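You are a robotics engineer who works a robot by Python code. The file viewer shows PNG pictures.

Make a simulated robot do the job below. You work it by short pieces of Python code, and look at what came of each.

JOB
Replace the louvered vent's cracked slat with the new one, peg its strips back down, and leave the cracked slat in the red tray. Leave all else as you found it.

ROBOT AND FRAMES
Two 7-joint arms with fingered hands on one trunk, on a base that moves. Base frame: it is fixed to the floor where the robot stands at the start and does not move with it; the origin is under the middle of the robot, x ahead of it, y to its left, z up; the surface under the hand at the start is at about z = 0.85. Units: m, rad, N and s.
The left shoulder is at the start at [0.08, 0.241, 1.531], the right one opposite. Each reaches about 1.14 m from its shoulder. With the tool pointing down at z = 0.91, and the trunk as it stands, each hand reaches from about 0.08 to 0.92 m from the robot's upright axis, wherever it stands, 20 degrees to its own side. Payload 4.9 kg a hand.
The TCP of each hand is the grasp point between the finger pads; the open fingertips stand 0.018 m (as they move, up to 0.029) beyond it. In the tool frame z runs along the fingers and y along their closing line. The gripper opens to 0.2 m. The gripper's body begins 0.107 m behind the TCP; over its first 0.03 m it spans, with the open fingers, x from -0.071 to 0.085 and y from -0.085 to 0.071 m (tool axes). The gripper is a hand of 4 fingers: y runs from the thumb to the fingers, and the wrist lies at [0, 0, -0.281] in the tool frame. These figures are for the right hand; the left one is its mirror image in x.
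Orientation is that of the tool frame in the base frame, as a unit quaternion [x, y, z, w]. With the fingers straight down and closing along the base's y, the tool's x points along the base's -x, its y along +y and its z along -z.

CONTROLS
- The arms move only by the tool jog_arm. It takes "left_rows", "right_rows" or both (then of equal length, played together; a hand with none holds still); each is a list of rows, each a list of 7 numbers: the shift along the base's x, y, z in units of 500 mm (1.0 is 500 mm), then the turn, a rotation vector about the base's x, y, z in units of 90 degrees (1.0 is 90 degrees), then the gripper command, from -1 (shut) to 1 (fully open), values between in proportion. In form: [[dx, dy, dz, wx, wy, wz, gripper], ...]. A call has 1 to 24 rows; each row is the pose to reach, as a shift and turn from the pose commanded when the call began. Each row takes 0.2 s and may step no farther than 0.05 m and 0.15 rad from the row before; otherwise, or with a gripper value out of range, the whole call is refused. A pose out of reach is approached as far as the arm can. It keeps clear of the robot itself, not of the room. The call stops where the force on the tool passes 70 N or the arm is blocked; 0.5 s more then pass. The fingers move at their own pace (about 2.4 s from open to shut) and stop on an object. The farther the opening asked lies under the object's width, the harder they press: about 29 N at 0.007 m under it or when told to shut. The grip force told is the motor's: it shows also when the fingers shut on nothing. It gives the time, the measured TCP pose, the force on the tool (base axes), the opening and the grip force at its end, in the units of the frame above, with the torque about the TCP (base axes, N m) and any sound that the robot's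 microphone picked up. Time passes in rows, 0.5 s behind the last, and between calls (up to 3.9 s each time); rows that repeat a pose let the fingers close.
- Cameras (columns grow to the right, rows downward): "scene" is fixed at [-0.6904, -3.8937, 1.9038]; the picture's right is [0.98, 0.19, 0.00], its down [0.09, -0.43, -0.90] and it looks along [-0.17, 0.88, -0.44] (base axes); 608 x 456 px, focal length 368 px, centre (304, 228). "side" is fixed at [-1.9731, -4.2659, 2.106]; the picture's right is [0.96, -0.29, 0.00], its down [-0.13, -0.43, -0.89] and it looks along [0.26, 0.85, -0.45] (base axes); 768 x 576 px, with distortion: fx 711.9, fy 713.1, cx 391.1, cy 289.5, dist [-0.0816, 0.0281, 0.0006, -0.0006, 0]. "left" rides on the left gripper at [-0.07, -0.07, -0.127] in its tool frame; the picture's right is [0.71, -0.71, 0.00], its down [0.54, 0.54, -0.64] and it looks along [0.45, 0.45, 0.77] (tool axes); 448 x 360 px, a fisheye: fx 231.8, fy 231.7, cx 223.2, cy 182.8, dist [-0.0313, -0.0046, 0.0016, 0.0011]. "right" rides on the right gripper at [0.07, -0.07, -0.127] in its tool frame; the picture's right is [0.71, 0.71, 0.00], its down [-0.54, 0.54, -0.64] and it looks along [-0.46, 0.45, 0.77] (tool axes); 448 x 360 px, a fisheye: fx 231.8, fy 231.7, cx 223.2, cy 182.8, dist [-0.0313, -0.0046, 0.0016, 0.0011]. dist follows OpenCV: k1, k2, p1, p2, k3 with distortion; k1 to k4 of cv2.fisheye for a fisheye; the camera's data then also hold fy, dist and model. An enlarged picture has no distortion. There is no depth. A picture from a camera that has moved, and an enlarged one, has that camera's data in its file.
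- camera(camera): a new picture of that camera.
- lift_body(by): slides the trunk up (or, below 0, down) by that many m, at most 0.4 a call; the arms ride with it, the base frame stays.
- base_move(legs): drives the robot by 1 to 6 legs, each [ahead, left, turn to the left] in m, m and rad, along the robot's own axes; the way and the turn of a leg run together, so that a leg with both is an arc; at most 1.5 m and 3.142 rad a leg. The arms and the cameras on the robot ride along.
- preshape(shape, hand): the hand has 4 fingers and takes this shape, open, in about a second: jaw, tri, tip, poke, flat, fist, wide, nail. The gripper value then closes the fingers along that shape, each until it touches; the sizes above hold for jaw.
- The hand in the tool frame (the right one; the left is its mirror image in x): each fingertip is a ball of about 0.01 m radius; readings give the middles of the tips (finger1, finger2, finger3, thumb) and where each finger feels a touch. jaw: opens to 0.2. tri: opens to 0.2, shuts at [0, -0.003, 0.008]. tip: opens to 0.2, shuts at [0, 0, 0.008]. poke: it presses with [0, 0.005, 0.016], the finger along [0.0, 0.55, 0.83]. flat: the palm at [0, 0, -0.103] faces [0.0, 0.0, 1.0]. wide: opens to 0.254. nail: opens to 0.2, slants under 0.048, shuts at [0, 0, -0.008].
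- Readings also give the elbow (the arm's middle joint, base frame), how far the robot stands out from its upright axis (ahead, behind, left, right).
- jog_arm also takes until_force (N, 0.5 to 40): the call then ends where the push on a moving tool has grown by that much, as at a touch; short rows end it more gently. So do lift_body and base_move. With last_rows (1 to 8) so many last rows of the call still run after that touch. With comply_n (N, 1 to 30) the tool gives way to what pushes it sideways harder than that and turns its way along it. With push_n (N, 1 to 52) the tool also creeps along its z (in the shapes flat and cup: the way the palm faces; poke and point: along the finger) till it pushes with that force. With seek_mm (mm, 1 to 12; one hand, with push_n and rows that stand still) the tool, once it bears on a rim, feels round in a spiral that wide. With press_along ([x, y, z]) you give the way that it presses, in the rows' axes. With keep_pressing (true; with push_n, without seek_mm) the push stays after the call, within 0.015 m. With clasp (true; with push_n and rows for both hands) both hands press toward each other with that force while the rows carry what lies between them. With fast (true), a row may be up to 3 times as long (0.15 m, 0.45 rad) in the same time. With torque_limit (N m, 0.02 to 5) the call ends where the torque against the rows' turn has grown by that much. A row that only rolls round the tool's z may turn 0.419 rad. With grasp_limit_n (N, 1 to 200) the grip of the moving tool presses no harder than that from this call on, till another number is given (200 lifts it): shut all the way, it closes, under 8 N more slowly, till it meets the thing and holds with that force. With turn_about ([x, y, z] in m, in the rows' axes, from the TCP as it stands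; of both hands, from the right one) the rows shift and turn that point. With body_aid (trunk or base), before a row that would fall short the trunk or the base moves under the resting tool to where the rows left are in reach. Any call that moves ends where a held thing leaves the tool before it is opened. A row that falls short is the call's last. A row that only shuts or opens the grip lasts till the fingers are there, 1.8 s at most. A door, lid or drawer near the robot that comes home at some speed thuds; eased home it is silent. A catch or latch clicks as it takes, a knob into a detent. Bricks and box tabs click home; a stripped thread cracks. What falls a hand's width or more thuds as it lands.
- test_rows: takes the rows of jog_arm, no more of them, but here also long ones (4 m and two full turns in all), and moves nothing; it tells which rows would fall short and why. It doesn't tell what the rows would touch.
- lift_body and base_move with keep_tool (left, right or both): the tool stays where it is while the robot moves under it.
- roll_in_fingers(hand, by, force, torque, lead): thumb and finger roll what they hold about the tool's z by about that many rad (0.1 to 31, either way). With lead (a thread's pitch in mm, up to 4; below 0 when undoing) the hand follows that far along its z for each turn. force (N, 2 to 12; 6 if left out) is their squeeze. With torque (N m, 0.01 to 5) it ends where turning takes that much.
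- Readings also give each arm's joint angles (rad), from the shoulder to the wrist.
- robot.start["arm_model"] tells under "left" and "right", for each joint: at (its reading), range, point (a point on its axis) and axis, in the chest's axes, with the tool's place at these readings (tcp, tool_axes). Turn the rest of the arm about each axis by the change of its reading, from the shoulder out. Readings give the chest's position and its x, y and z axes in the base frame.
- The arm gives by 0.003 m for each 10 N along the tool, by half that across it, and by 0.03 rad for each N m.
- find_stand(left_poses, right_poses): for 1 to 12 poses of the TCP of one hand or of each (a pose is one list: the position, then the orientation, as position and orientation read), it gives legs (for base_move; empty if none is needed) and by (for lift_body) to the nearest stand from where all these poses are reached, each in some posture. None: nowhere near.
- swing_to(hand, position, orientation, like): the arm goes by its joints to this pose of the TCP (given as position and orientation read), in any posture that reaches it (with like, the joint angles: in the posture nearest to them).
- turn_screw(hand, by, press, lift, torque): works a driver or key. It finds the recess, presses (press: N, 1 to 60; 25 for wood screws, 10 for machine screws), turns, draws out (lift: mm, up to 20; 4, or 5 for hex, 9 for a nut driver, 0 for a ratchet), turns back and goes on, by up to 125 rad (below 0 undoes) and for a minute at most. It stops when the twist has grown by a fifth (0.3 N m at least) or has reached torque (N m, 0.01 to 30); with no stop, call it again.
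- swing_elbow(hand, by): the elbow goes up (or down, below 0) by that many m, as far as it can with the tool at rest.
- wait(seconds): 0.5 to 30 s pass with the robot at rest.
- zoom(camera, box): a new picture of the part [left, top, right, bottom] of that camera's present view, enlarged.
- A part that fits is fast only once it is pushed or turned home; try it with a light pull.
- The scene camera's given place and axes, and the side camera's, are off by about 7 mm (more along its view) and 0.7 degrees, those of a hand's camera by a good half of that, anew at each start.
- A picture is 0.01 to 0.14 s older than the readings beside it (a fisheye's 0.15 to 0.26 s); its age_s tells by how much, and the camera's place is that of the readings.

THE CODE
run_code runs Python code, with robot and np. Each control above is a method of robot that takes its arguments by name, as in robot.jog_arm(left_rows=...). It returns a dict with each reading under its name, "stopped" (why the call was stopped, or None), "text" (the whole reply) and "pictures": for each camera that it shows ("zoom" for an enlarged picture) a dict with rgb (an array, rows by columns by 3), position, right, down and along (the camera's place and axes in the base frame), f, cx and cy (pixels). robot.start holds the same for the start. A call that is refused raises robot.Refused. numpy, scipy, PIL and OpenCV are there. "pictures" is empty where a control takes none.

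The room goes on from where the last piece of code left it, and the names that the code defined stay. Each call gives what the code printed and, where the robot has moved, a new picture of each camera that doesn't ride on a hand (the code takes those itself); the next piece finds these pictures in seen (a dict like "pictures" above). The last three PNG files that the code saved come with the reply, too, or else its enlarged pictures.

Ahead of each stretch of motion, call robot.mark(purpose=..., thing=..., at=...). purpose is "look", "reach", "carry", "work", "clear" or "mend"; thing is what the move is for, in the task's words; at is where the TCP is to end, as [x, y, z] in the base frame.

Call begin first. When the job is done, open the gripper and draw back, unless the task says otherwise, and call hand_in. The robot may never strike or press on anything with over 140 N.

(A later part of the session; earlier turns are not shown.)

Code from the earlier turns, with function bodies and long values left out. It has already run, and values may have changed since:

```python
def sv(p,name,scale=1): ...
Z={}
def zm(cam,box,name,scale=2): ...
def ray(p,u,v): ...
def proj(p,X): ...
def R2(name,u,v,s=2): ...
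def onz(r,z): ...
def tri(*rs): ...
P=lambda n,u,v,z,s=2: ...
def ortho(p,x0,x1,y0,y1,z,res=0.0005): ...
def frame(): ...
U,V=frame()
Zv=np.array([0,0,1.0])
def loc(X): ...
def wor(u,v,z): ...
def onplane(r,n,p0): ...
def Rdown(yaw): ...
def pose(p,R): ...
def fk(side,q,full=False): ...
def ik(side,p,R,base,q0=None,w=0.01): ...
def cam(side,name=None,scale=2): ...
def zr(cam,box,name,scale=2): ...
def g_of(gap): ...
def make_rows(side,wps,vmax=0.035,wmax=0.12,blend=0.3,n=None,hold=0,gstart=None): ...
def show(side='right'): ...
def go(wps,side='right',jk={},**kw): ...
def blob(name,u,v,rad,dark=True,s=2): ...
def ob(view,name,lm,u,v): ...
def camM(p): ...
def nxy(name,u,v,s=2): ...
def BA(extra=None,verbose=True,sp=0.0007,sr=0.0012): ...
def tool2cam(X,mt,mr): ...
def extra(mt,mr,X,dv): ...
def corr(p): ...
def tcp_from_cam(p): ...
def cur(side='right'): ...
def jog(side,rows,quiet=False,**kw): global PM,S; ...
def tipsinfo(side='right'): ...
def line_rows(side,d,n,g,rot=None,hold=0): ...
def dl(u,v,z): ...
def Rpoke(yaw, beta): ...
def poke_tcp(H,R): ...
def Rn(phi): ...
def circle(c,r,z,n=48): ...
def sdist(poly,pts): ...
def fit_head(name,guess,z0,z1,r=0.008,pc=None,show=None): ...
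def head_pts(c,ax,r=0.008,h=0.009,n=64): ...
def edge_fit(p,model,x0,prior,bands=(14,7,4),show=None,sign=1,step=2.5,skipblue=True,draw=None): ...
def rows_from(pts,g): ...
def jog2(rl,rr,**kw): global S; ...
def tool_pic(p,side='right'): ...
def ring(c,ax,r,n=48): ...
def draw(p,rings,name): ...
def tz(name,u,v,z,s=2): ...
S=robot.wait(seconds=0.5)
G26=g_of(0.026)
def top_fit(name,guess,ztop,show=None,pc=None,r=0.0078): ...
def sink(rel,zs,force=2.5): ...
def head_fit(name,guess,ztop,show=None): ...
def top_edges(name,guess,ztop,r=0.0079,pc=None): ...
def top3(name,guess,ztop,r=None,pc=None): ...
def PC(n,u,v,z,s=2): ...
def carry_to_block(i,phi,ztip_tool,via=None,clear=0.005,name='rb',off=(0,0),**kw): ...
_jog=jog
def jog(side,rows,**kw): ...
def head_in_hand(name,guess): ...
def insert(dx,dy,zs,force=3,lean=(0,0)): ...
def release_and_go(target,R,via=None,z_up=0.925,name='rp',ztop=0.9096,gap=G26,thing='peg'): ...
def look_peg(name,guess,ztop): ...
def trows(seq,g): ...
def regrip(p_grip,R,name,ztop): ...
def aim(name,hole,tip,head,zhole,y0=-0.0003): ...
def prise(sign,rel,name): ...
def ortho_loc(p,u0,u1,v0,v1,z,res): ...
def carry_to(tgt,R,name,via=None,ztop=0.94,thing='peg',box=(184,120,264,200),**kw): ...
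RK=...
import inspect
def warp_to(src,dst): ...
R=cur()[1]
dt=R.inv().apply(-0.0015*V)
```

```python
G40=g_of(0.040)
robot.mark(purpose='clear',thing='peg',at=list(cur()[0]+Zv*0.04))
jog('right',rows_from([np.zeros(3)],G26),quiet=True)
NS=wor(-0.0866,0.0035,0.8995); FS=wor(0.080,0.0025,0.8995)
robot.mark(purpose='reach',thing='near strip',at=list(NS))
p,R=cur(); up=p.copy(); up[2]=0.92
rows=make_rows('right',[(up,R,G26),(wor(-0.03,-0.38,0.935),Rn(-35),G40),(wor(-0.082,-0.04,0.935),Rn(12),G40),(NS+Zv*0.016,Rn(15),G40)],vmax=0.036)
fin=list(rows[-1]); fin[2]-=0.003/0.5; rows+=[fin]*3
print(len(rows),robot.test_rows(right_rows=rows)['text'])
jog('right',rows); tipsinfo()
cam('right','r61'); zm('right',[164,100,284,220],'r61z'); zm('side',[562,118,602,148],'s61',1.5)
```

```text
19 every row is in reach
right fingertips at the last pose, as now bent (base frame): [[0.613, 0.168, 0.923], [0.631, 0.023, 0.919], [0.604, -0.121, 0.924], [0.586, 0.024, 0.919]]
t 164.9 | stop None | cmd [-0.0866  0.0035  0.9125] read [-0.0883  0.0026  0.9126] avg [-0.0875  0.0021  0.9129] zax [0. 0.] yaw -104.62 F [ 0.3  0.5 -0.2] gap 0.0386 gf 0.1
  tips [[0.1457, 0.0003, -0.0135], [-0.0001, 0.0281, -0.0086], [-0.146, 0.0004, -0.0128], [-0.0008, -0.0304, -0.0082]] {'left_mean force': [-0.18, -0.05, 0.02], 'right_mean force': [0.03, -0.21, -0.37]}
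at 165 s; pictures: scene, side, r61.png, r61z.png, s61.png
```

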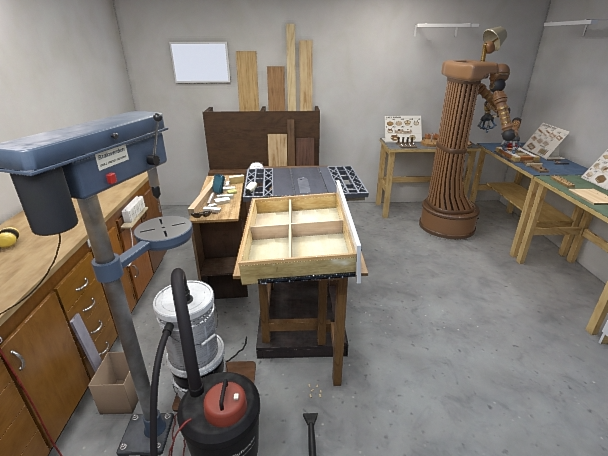

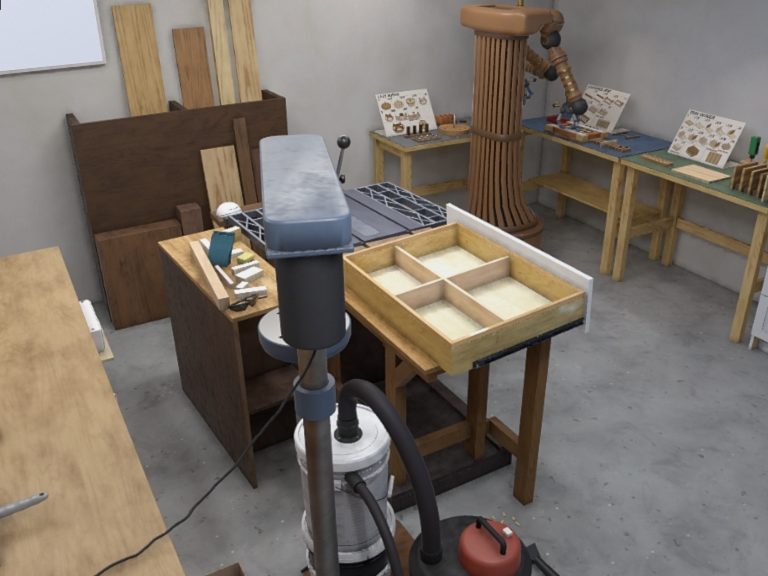

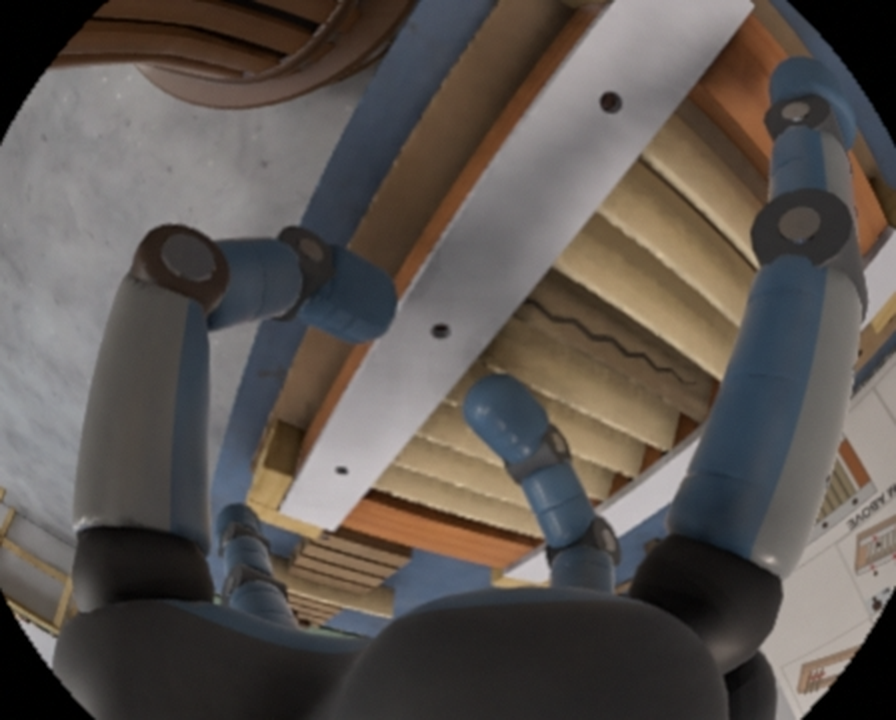

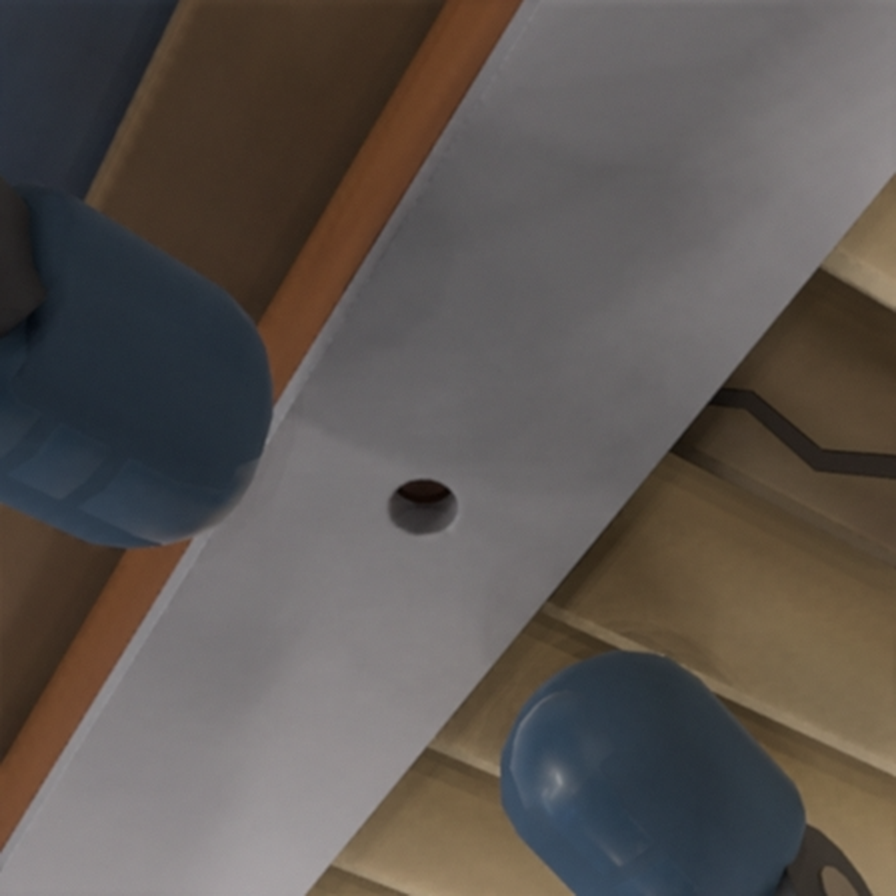

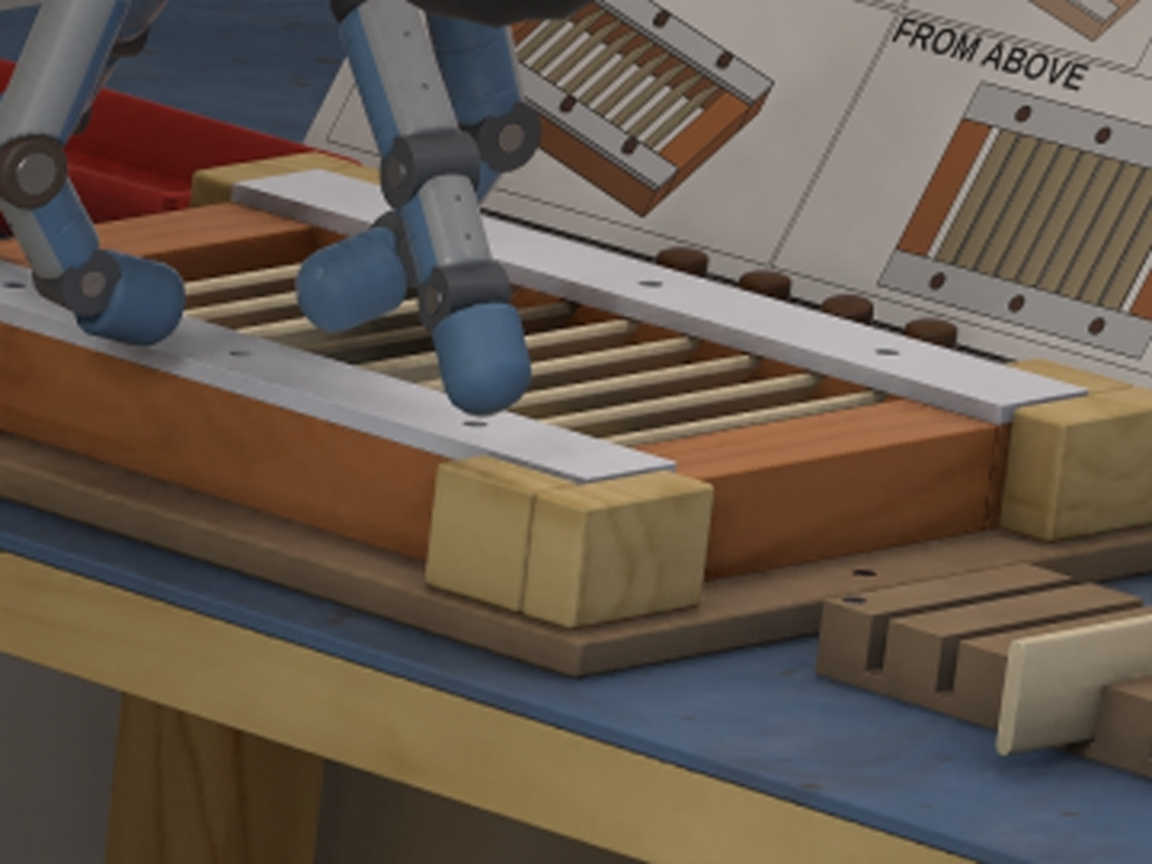

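```python
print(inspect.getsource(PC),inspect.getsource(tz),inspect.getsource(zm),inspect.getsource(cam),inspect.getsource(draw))
tc=tcp_from_cam(Z['r61z'])[0]; print('tc',loc(tc))
zt=0.9005+(tc[2]-0.5*(cur()[0][2]+PM[2]))
for nm,q in dict(hole=(423,507),out1=(538,0),out2=(215,535),out3=(0,868),in1=(896,176),in2=(600,535),in3=(305,896)).items():
    print(nm,PC('r61z',q[0],q[1],zt)-loc(tc))
zm('side',[608,138,632,156],'s61b',1.2)
```

```text
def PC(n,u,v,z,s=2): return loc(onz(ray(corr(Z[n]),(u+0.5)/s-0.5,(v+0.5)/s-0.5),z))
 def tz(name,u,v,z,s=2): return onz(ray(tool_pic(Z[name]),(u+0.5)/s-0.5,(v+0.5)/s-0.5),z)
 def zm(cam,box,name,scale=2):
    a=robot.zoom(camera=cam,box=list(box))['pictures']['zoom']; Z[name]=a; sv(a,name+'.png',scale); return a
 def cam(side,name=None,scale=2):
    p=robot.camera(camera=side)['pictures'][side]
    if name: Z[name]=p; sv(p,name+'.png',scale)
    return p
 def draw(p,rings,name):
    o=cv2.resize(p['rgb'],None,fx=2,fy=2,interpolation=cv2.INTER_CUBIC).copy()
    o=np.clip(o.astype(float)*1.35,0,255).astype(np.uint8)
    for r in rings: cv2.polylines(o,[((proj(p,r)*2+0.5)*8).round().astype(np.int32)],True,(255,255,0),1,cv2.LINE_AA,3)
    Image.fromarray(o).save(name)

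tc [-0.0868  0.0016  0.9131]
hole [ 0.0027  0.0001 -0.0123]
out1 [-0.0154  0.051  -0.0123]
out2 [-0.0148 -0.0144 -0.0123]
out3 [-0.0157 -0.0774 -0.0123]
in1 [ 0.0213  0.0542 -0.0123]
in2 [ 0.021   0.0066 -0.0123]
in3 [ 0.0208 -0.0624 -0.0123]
at 165 s; pictures: s61b.png
```

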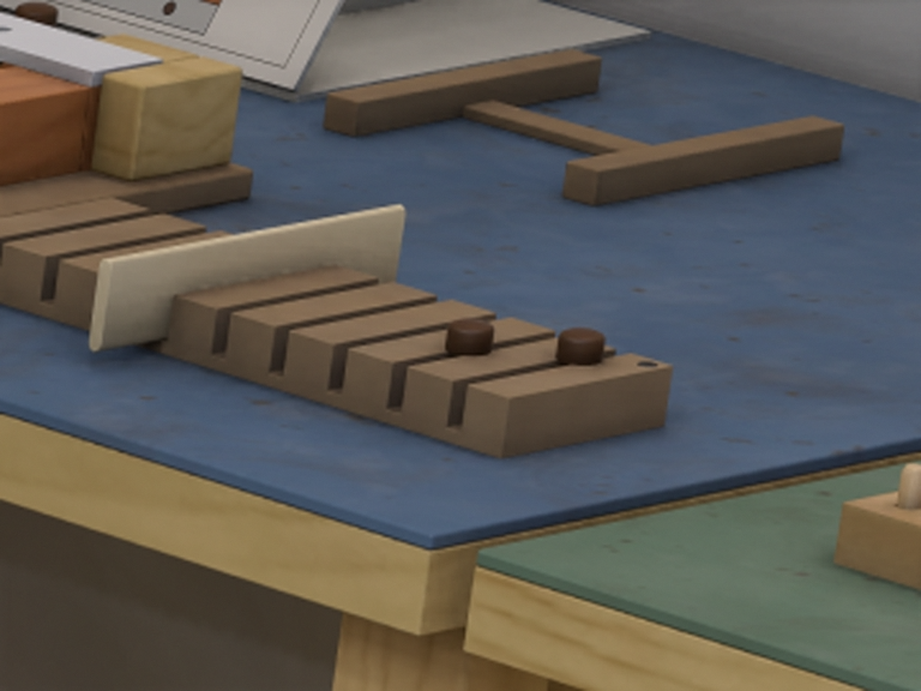

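```python
d0=dl(0.003,0.0003,0)
jog('right',rows_from([d0+dl(0,0,-0.004),d0+dl(0,0,-0.010),d0+dl(0,0,-0.0133),d0+dl(0,0,-0.0133)],G40))
_jog('right',[[0,0,0,0,0,0,-1.0]]*3,grasp_limit_n=12); tipsinfo()
zm('right',[164,100,284,220],'r62z'); zm('side',[556,118,596,148],'s62',1.5)
```

```text
t 165.9 | stop None | cmd [-0.0841  0.003   0.8994] read [-0.0831  0.0038  0.8989] avg [-0.0831  0.0029  0.8988] zax [0. 0.] yaw -104.62 F [-0.4 -0.1 -0.1] gap 0.0386 gf 0.1
t 167.6 | stop None | cmd [-0.0835  0.003   0.8991] read [-0.0828  0.0038  0.9018] avg [-0.0836  0.003   0.9014] zax [-0.001 -0.005] yaw -104.78 F [ 0.6 -0.6  7.4] gap 0.0315 gf 11.8
  tips [[0.1308, -0.0004, -0.0012], [0.0007, 0.0252, -0.0074], [-0.1344, 0.0003, -0.0052], [-0.0001, -0.0252, -0.0078]] {'left_mean force': [0.02, -0.37, -0.12], 'right_mean force': [0.58, 0.1, 1.99], 'right_touch': [[0.1298, 0.0001, 0.0069], [-0.0047, 0.0197, 0.0018], [-0.1347, 0.0001, 0.0025], [0.0059, -0.0207, 0.0012]]}
at 168 s; pictures: scene, side, r62z.png, s62.png
```

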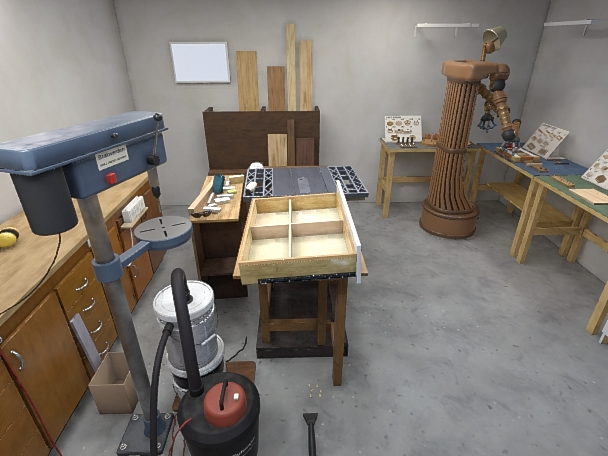

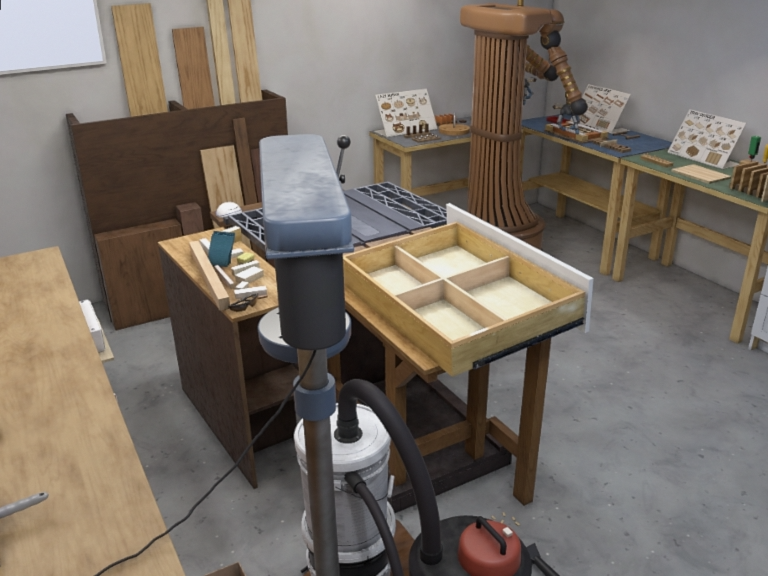

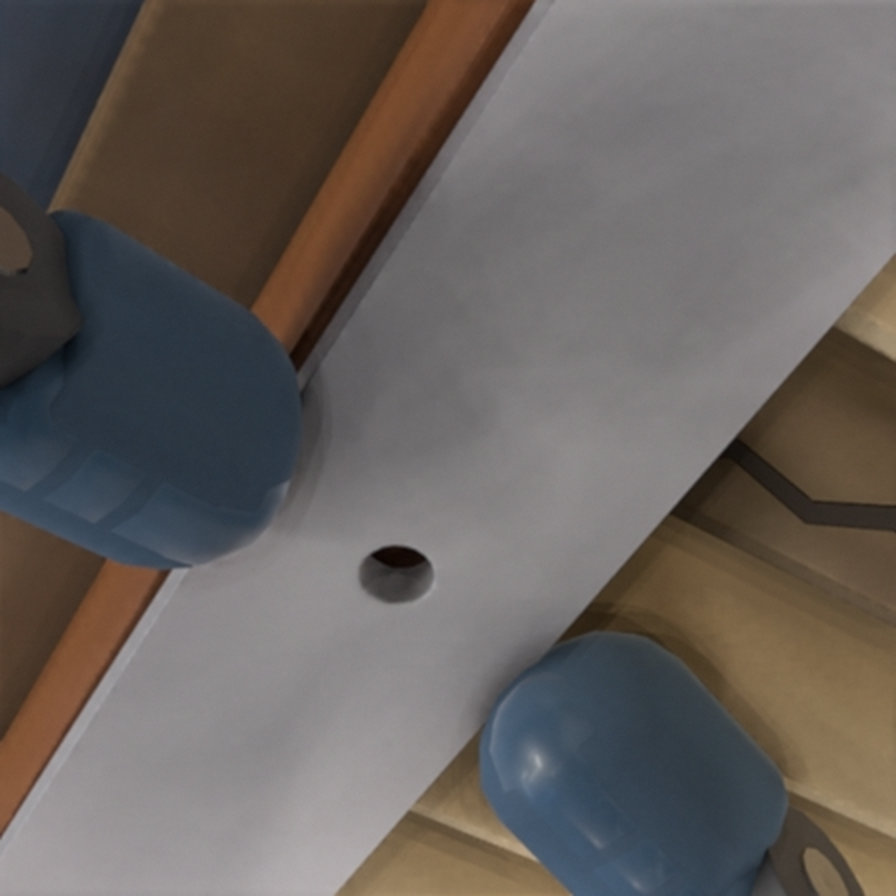

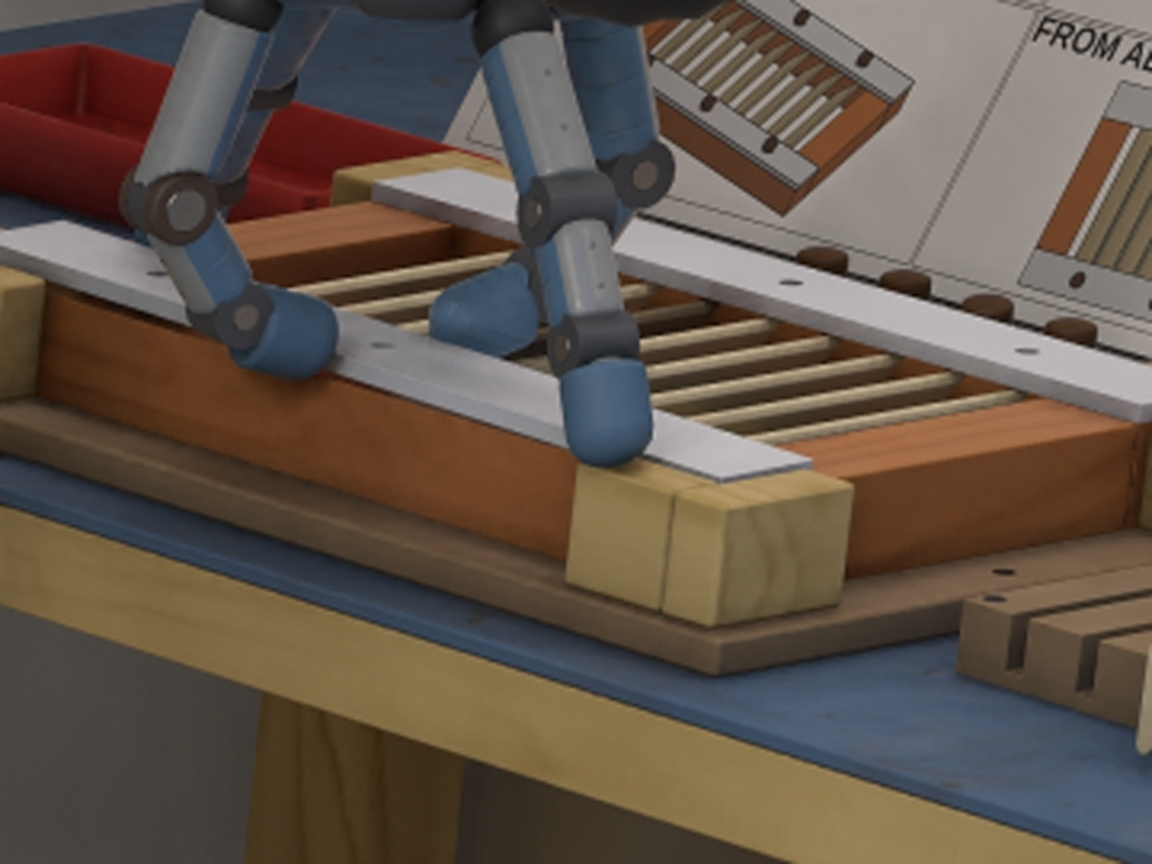

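```python
robot.mark(purpose='carry',thing='near strip',at=list(wor(-0.023,-0.25,0.876)))
jog('right',rows_from([Zv*0.003,Zv*0.007,Zv*0.012,Zv*0.016,Zv*0.016],-1.0)); tipsinfo()
zm('right',[164,100,284,220],'r63z'); zm('side',[552,118,592,148],'s63',1.5)
```

```text
t 169.5 | stop None | cmd [-0.0835  0.003   0.9151] read [-0.0844  0.0025  0.9148] avg [-0.0846  0.0031  0.9147] zax [-0.002 -0.001] yaw -104.78 F [ 1.2  0.6 -0.9] gap 0.0315 gf 11.8
  tips [[0.1213, 0.0001, 0.0056], [0.0007, 0.0252, -0.0074], [-0.116, -0.0001, 0.0062], [-0.0001, -0.0252, -0.0078]] {'right_touch': [None, [-0.0048, 0.0201, 0.002], None, [0.006, -0.0202, 0.0017]]}
at 170 s; pictures: scene, side, r63z.png, s63.png
```

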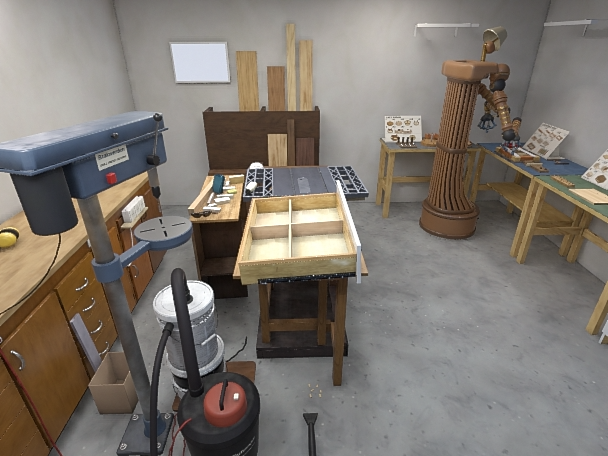

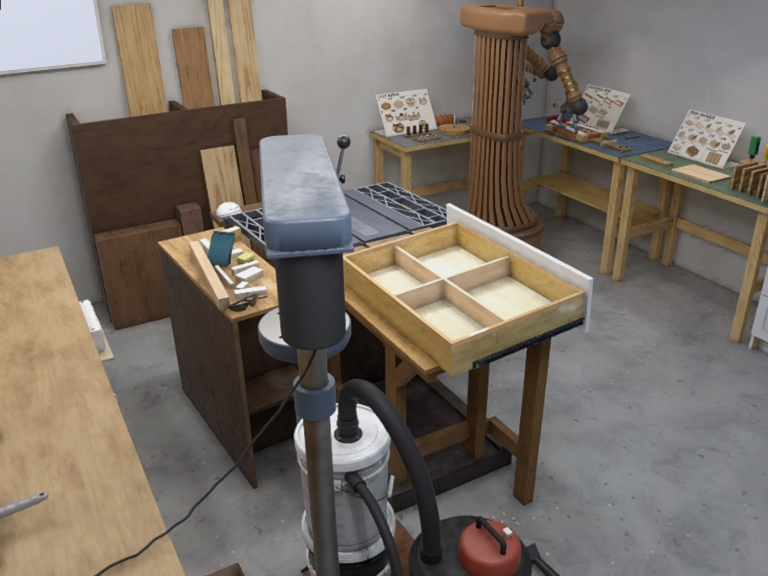

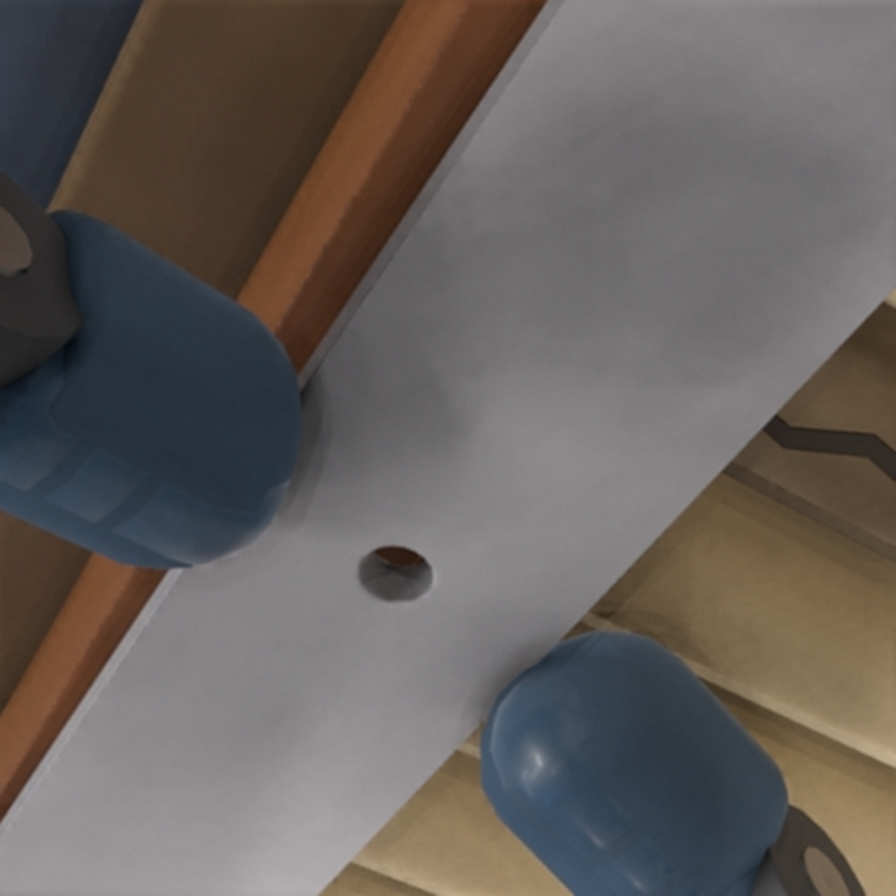

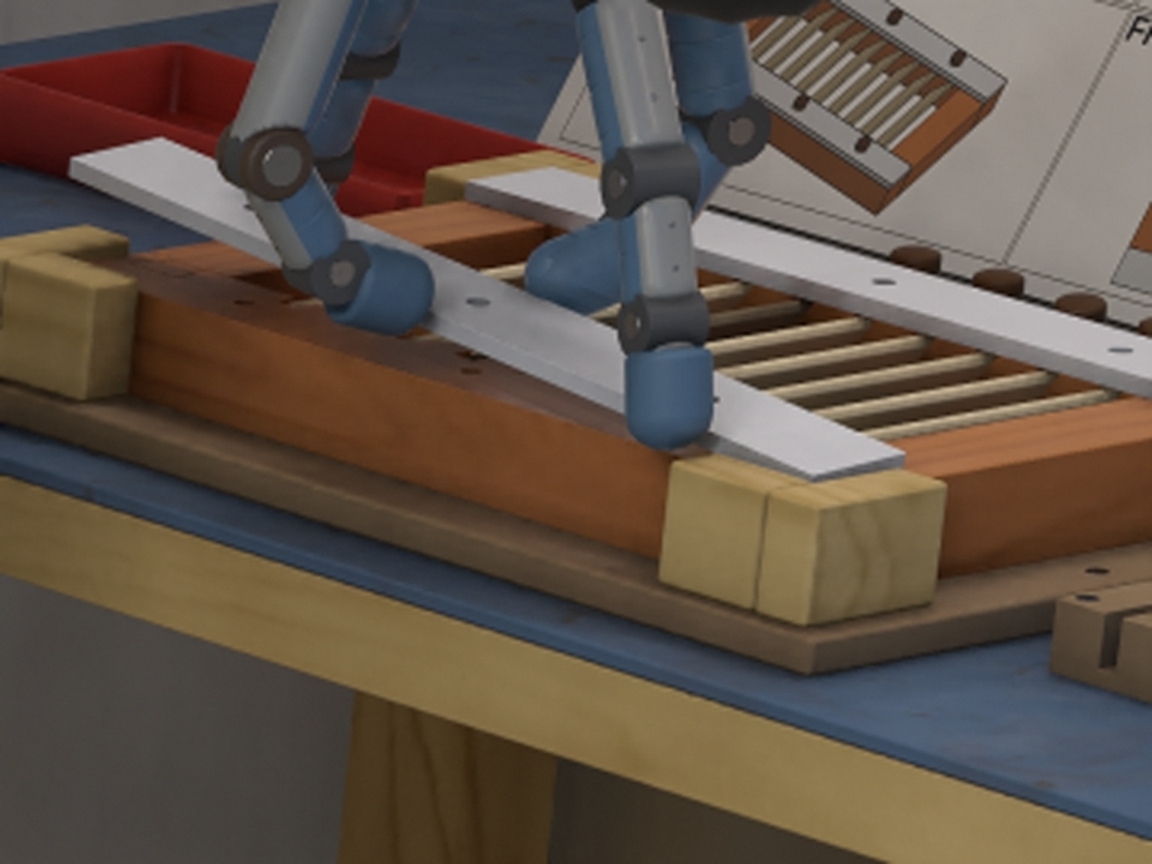

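```python
robot.mark(purpose='mend',thing='near strip',at=list(NS))
r=jog('right',rows_from([Zv*-0.004,Zv*-0.009,Zv*-0.013,Zv*-0.0145],-1.0),until_force=3.0); tipsinfo()
zm('side',[552,118,592,148],'s64',1.5)
```

```text
t 170.8 | stop stopped in row 4 (right hand): the force on the tool changed by as much as was asked; the commanded pose now lies on the row's line, as far along as the tool got | cmd [-0.0841  0.0031  0.9004] read [-0.0854  0.0027  0.9037] avg [-0.0854  0.0025  0.9033] zax [0.002 0.004] yaw -104.78 F [ 0.4 -0.4 -0.2] gap 0.0315 gf 11.9
  tips [[0.121, -0.0008, 0.0045], [0.0007, 0.0252, -0.0074], [-0.116, -0.0001, 0.0062], [-0.0001, -0.0252, -0.0078]] {'right_touch': [[0.1313, -0.0028, 0.0097], [-0.0044, 0.0198, 0.0013], None, [0.006, -0.02, 0.0008]]}
at 171 s; pictures: scene, side, s64.png
```

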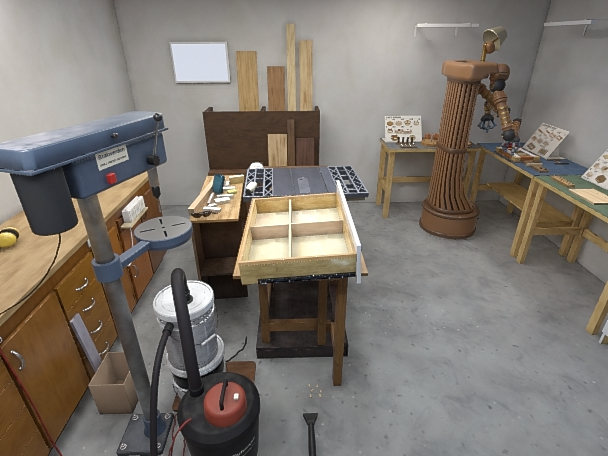

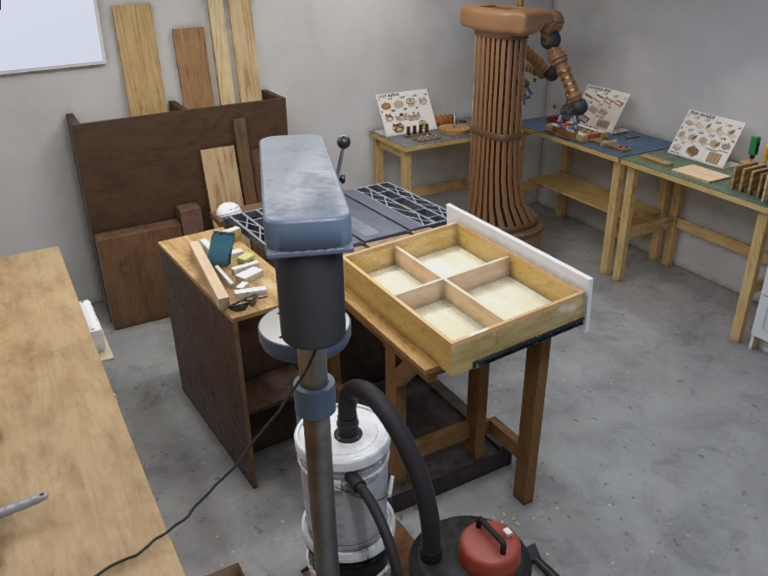

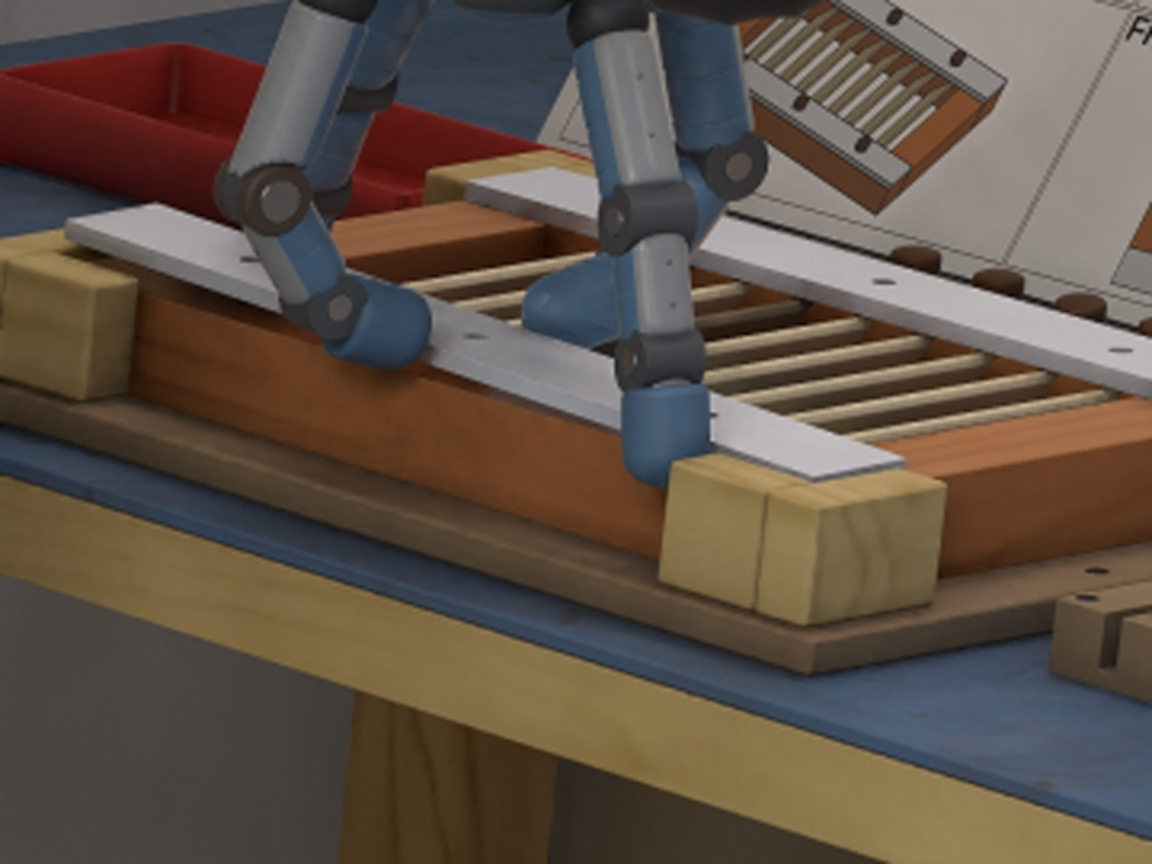

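```python
p,R=cur()
def rot_rows(seq,R0,R1):
    rv=(R1*R0.inv()).as_rotvec()
    return [[float(x) for x in list(np.array(d)/0.5)+list(rv*f/(np.pi/2))+[g]] for d,f,g in seq]
tgt=wor(-0.0838,0.003,0.9105); d=tgt-p
rows=rot_rows([(Zv*0,0,G40),(Zv*0.004,0,G40),(Zv*0.009,0.1,G40),(d*0.5+Zv*0.007,0.4,G40),(d*0.8+Zv*0.004,0.8,G40),(d,1,G40),(d,1,G40),(d,1,G40)],R,Rn(0))
jog('right',rows); tipsinfo()
zm('right',[164,100,284,220],'r65z'); zm('side',[552,118,592,148],'s65',1.5)
```

```text
t 173.3 | stop None | cmd [-0.0838  0.003   0.9105] read [-0.0829  0.0031  0.9119] avg [-0.0833  0.003   0.9118] zax [-0.001 -0.006] yaw -90.41 F [-0.6  0.2 -0.7] gap 0.0401 gf 0.1
  tips [[0.1455, 0.0002, -0.0132], [0.0011, 0.0307, -0.0074], [-0.1435, 0.0003, -0.0109], [0.0004, -0.0299, -0.0085]] {'left_mean force': [0.0, -0.1, 0.01], 'right_mean force': [0.24, -0.12, -0.13]}
at 173 s; pictures: scene, side, r65z.png, s65.png
```

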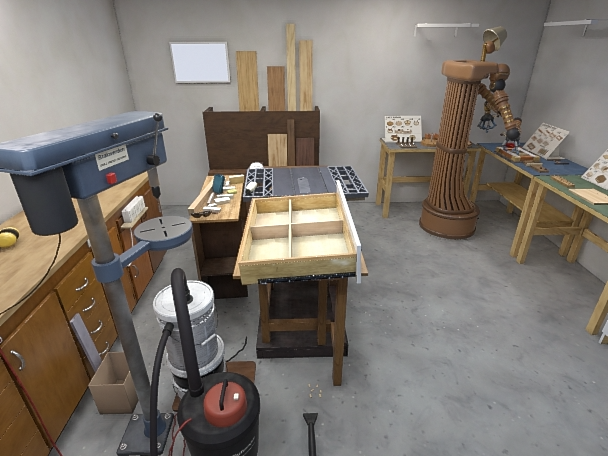

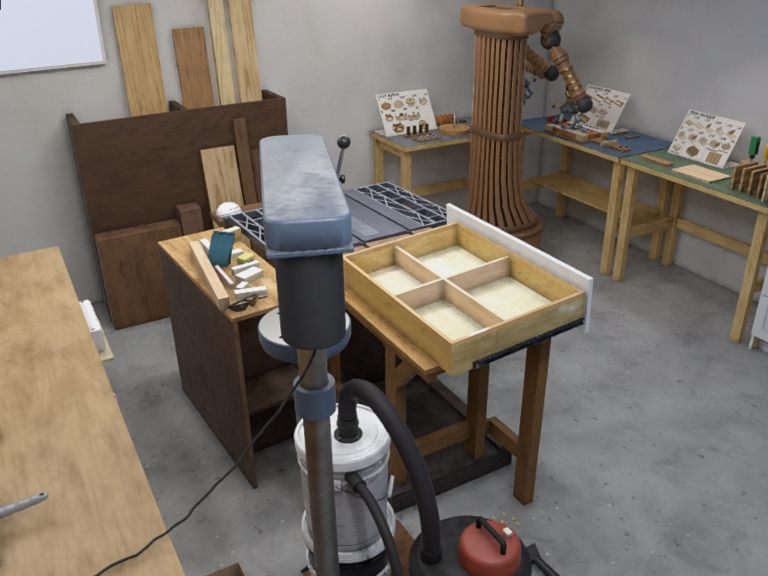

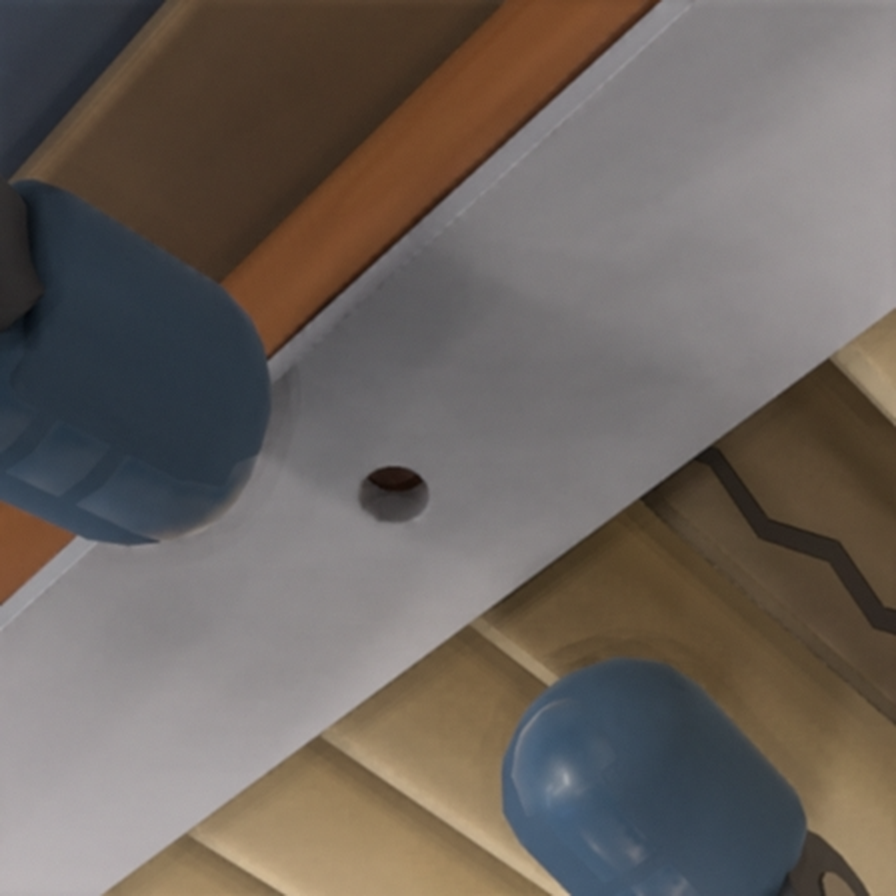

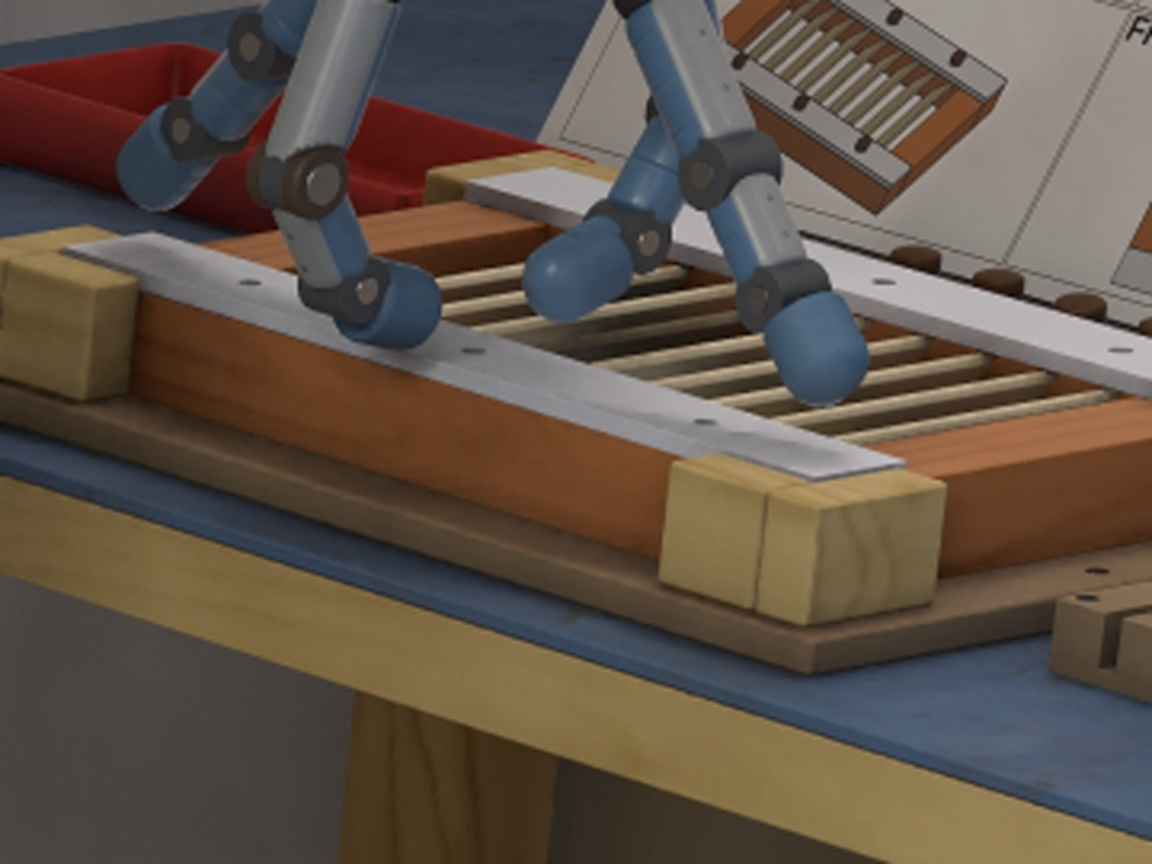

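```python
def strip_rel(name,hole,outs,ins,ztop):
    tc=tcp_from_cam(Z[name])[0]; zt=ztop+(tc[2]-0.5*(cur()[0][2]+PM[2]))
    f=lambda q:PC(name,q[0],q[1],zt)-loc(tc)
    h=f(hole); o=np.array([f(q) for q in outs]); i=np.array([f(q) for q in ins])
    co=np.polyfit(o[:,1],o[:,0],1); ci=np.polyfit(i[:,1],i[:,0],1)
    print('hole',h,'edges at v=0',round(co[1],4),round(ci[1],4),'width',round(abs(ci[1]-co[1]),4),'slope deg',np.degrees([co[0],ci[0]]).round(2),'tc',loc(tc))
    return h,0.5*(co[1]+ci[1])
h,uc=strip_rel('r65z',(394,494),[(693,2),(430,240),(0,630)],[(896,308),(470,625),(105,896)],0.9005)
```

```text
hole [-0.0014  0.0005 -0.011 ] edges at v=0 -0.0193 0.0171 width 0.0363 slope deg [0.7  0.59] tc [-0.0837  0.0029  0.9118]
at 173 s; pictures: none, as the robot has not moved
```

```python
robot.mark(purpose='reach',thing='near strip',at=list(NS))
d0=dl(uc,h[1],0)
jog('right',rows_from([d0+dl(0,0,-0.004),d0+dl(0,0,-0.009),d0+dl(0,0,-0.012),d0+dl(0,0,-0.012)],G40))
_jog('right',[[0,0,0,0,0,0,-1.0]]*2,grasp_limit_n=26); tipsinfo()
zm('right',[164,100,284,220],'r66a')
robot.mark(purpose='carry',thing='near strip',at=list(wor(0.095,-0.38,0.853)))
jog('right',rows_from([Zv*0.002,Zv*0.005,Zv*0.008,Zv*0.008],-1.0)); tipsinfo()
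zm('right',[164,100,284,220],'r66z'); zm('side',[552,118,592,148],'s66',1.5)
```

```text
t 174.2 | stop None | cmd [-0.0846  0.0035  0.8992] read [-0.0827  0.003   0.8998] avg [-0.0834  0.0025  0.8998] zax [-0.001 -0.008] yaw -90.41 F [-0.2 -1.1  0.5] gap 0.0401 gf 0.0
t 175.6 | stop None | cmd [-0.084   0.0029  0.8995] read [-0.0832  0.0032  0.9002] avg [-0.0842  0.0031  0.9011] zax [-0.001 -0.008] yaw -90.5 F [-0.4  0.7  2.5] gap 0.0255 gf 26.2
  tips [[0.1406, -0.0002, -0.0077], [0.0005, 0.0233, -0.0071], [-0.1379, -0.0004, -0.0063], [-0.0008, -0.0239, -0.0082]] {'left_mean force': [-0.14, -0.01, 0.09], 'right_mean force': [-0.24, -0.01, 1.58], 'right_touch': [[0.1405, 0.0002, -0.0003], [0.0003, 0.0182, 0.002], [-0.1377, 0.0002, 0.0022], [-0.0006, -0.0185, 0.0023]]}
t 176.9 | stop None | cmd [-0.084   0.0029  0.9075] read [-0.0842  0.0042  0.9074] avg [-0.0845  0.0038  0.9079] zax [-0.003 -0.005] yaw -90.5 F [-1.1  0.2 -0.4] gap 0.024 gf 25.9
  tips [[0.1382, -0.0005, -0.0065], [0.0005, 0.0233, -0.0071], [-0.1326, 0.0002, -0.003], [0.0001, -0.0243, -0.0054]] {'right_touch': [[0.1393, 0.0004, -0.0002], [0.0026, 0.0174, 0.0016], [-0.1332, 0.0003, 0.0046], [0.0007, -0.0183, 0.0031]]}
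at 177 s; pictures: scene, side, r66a.png, r66z.png, s66.png
```

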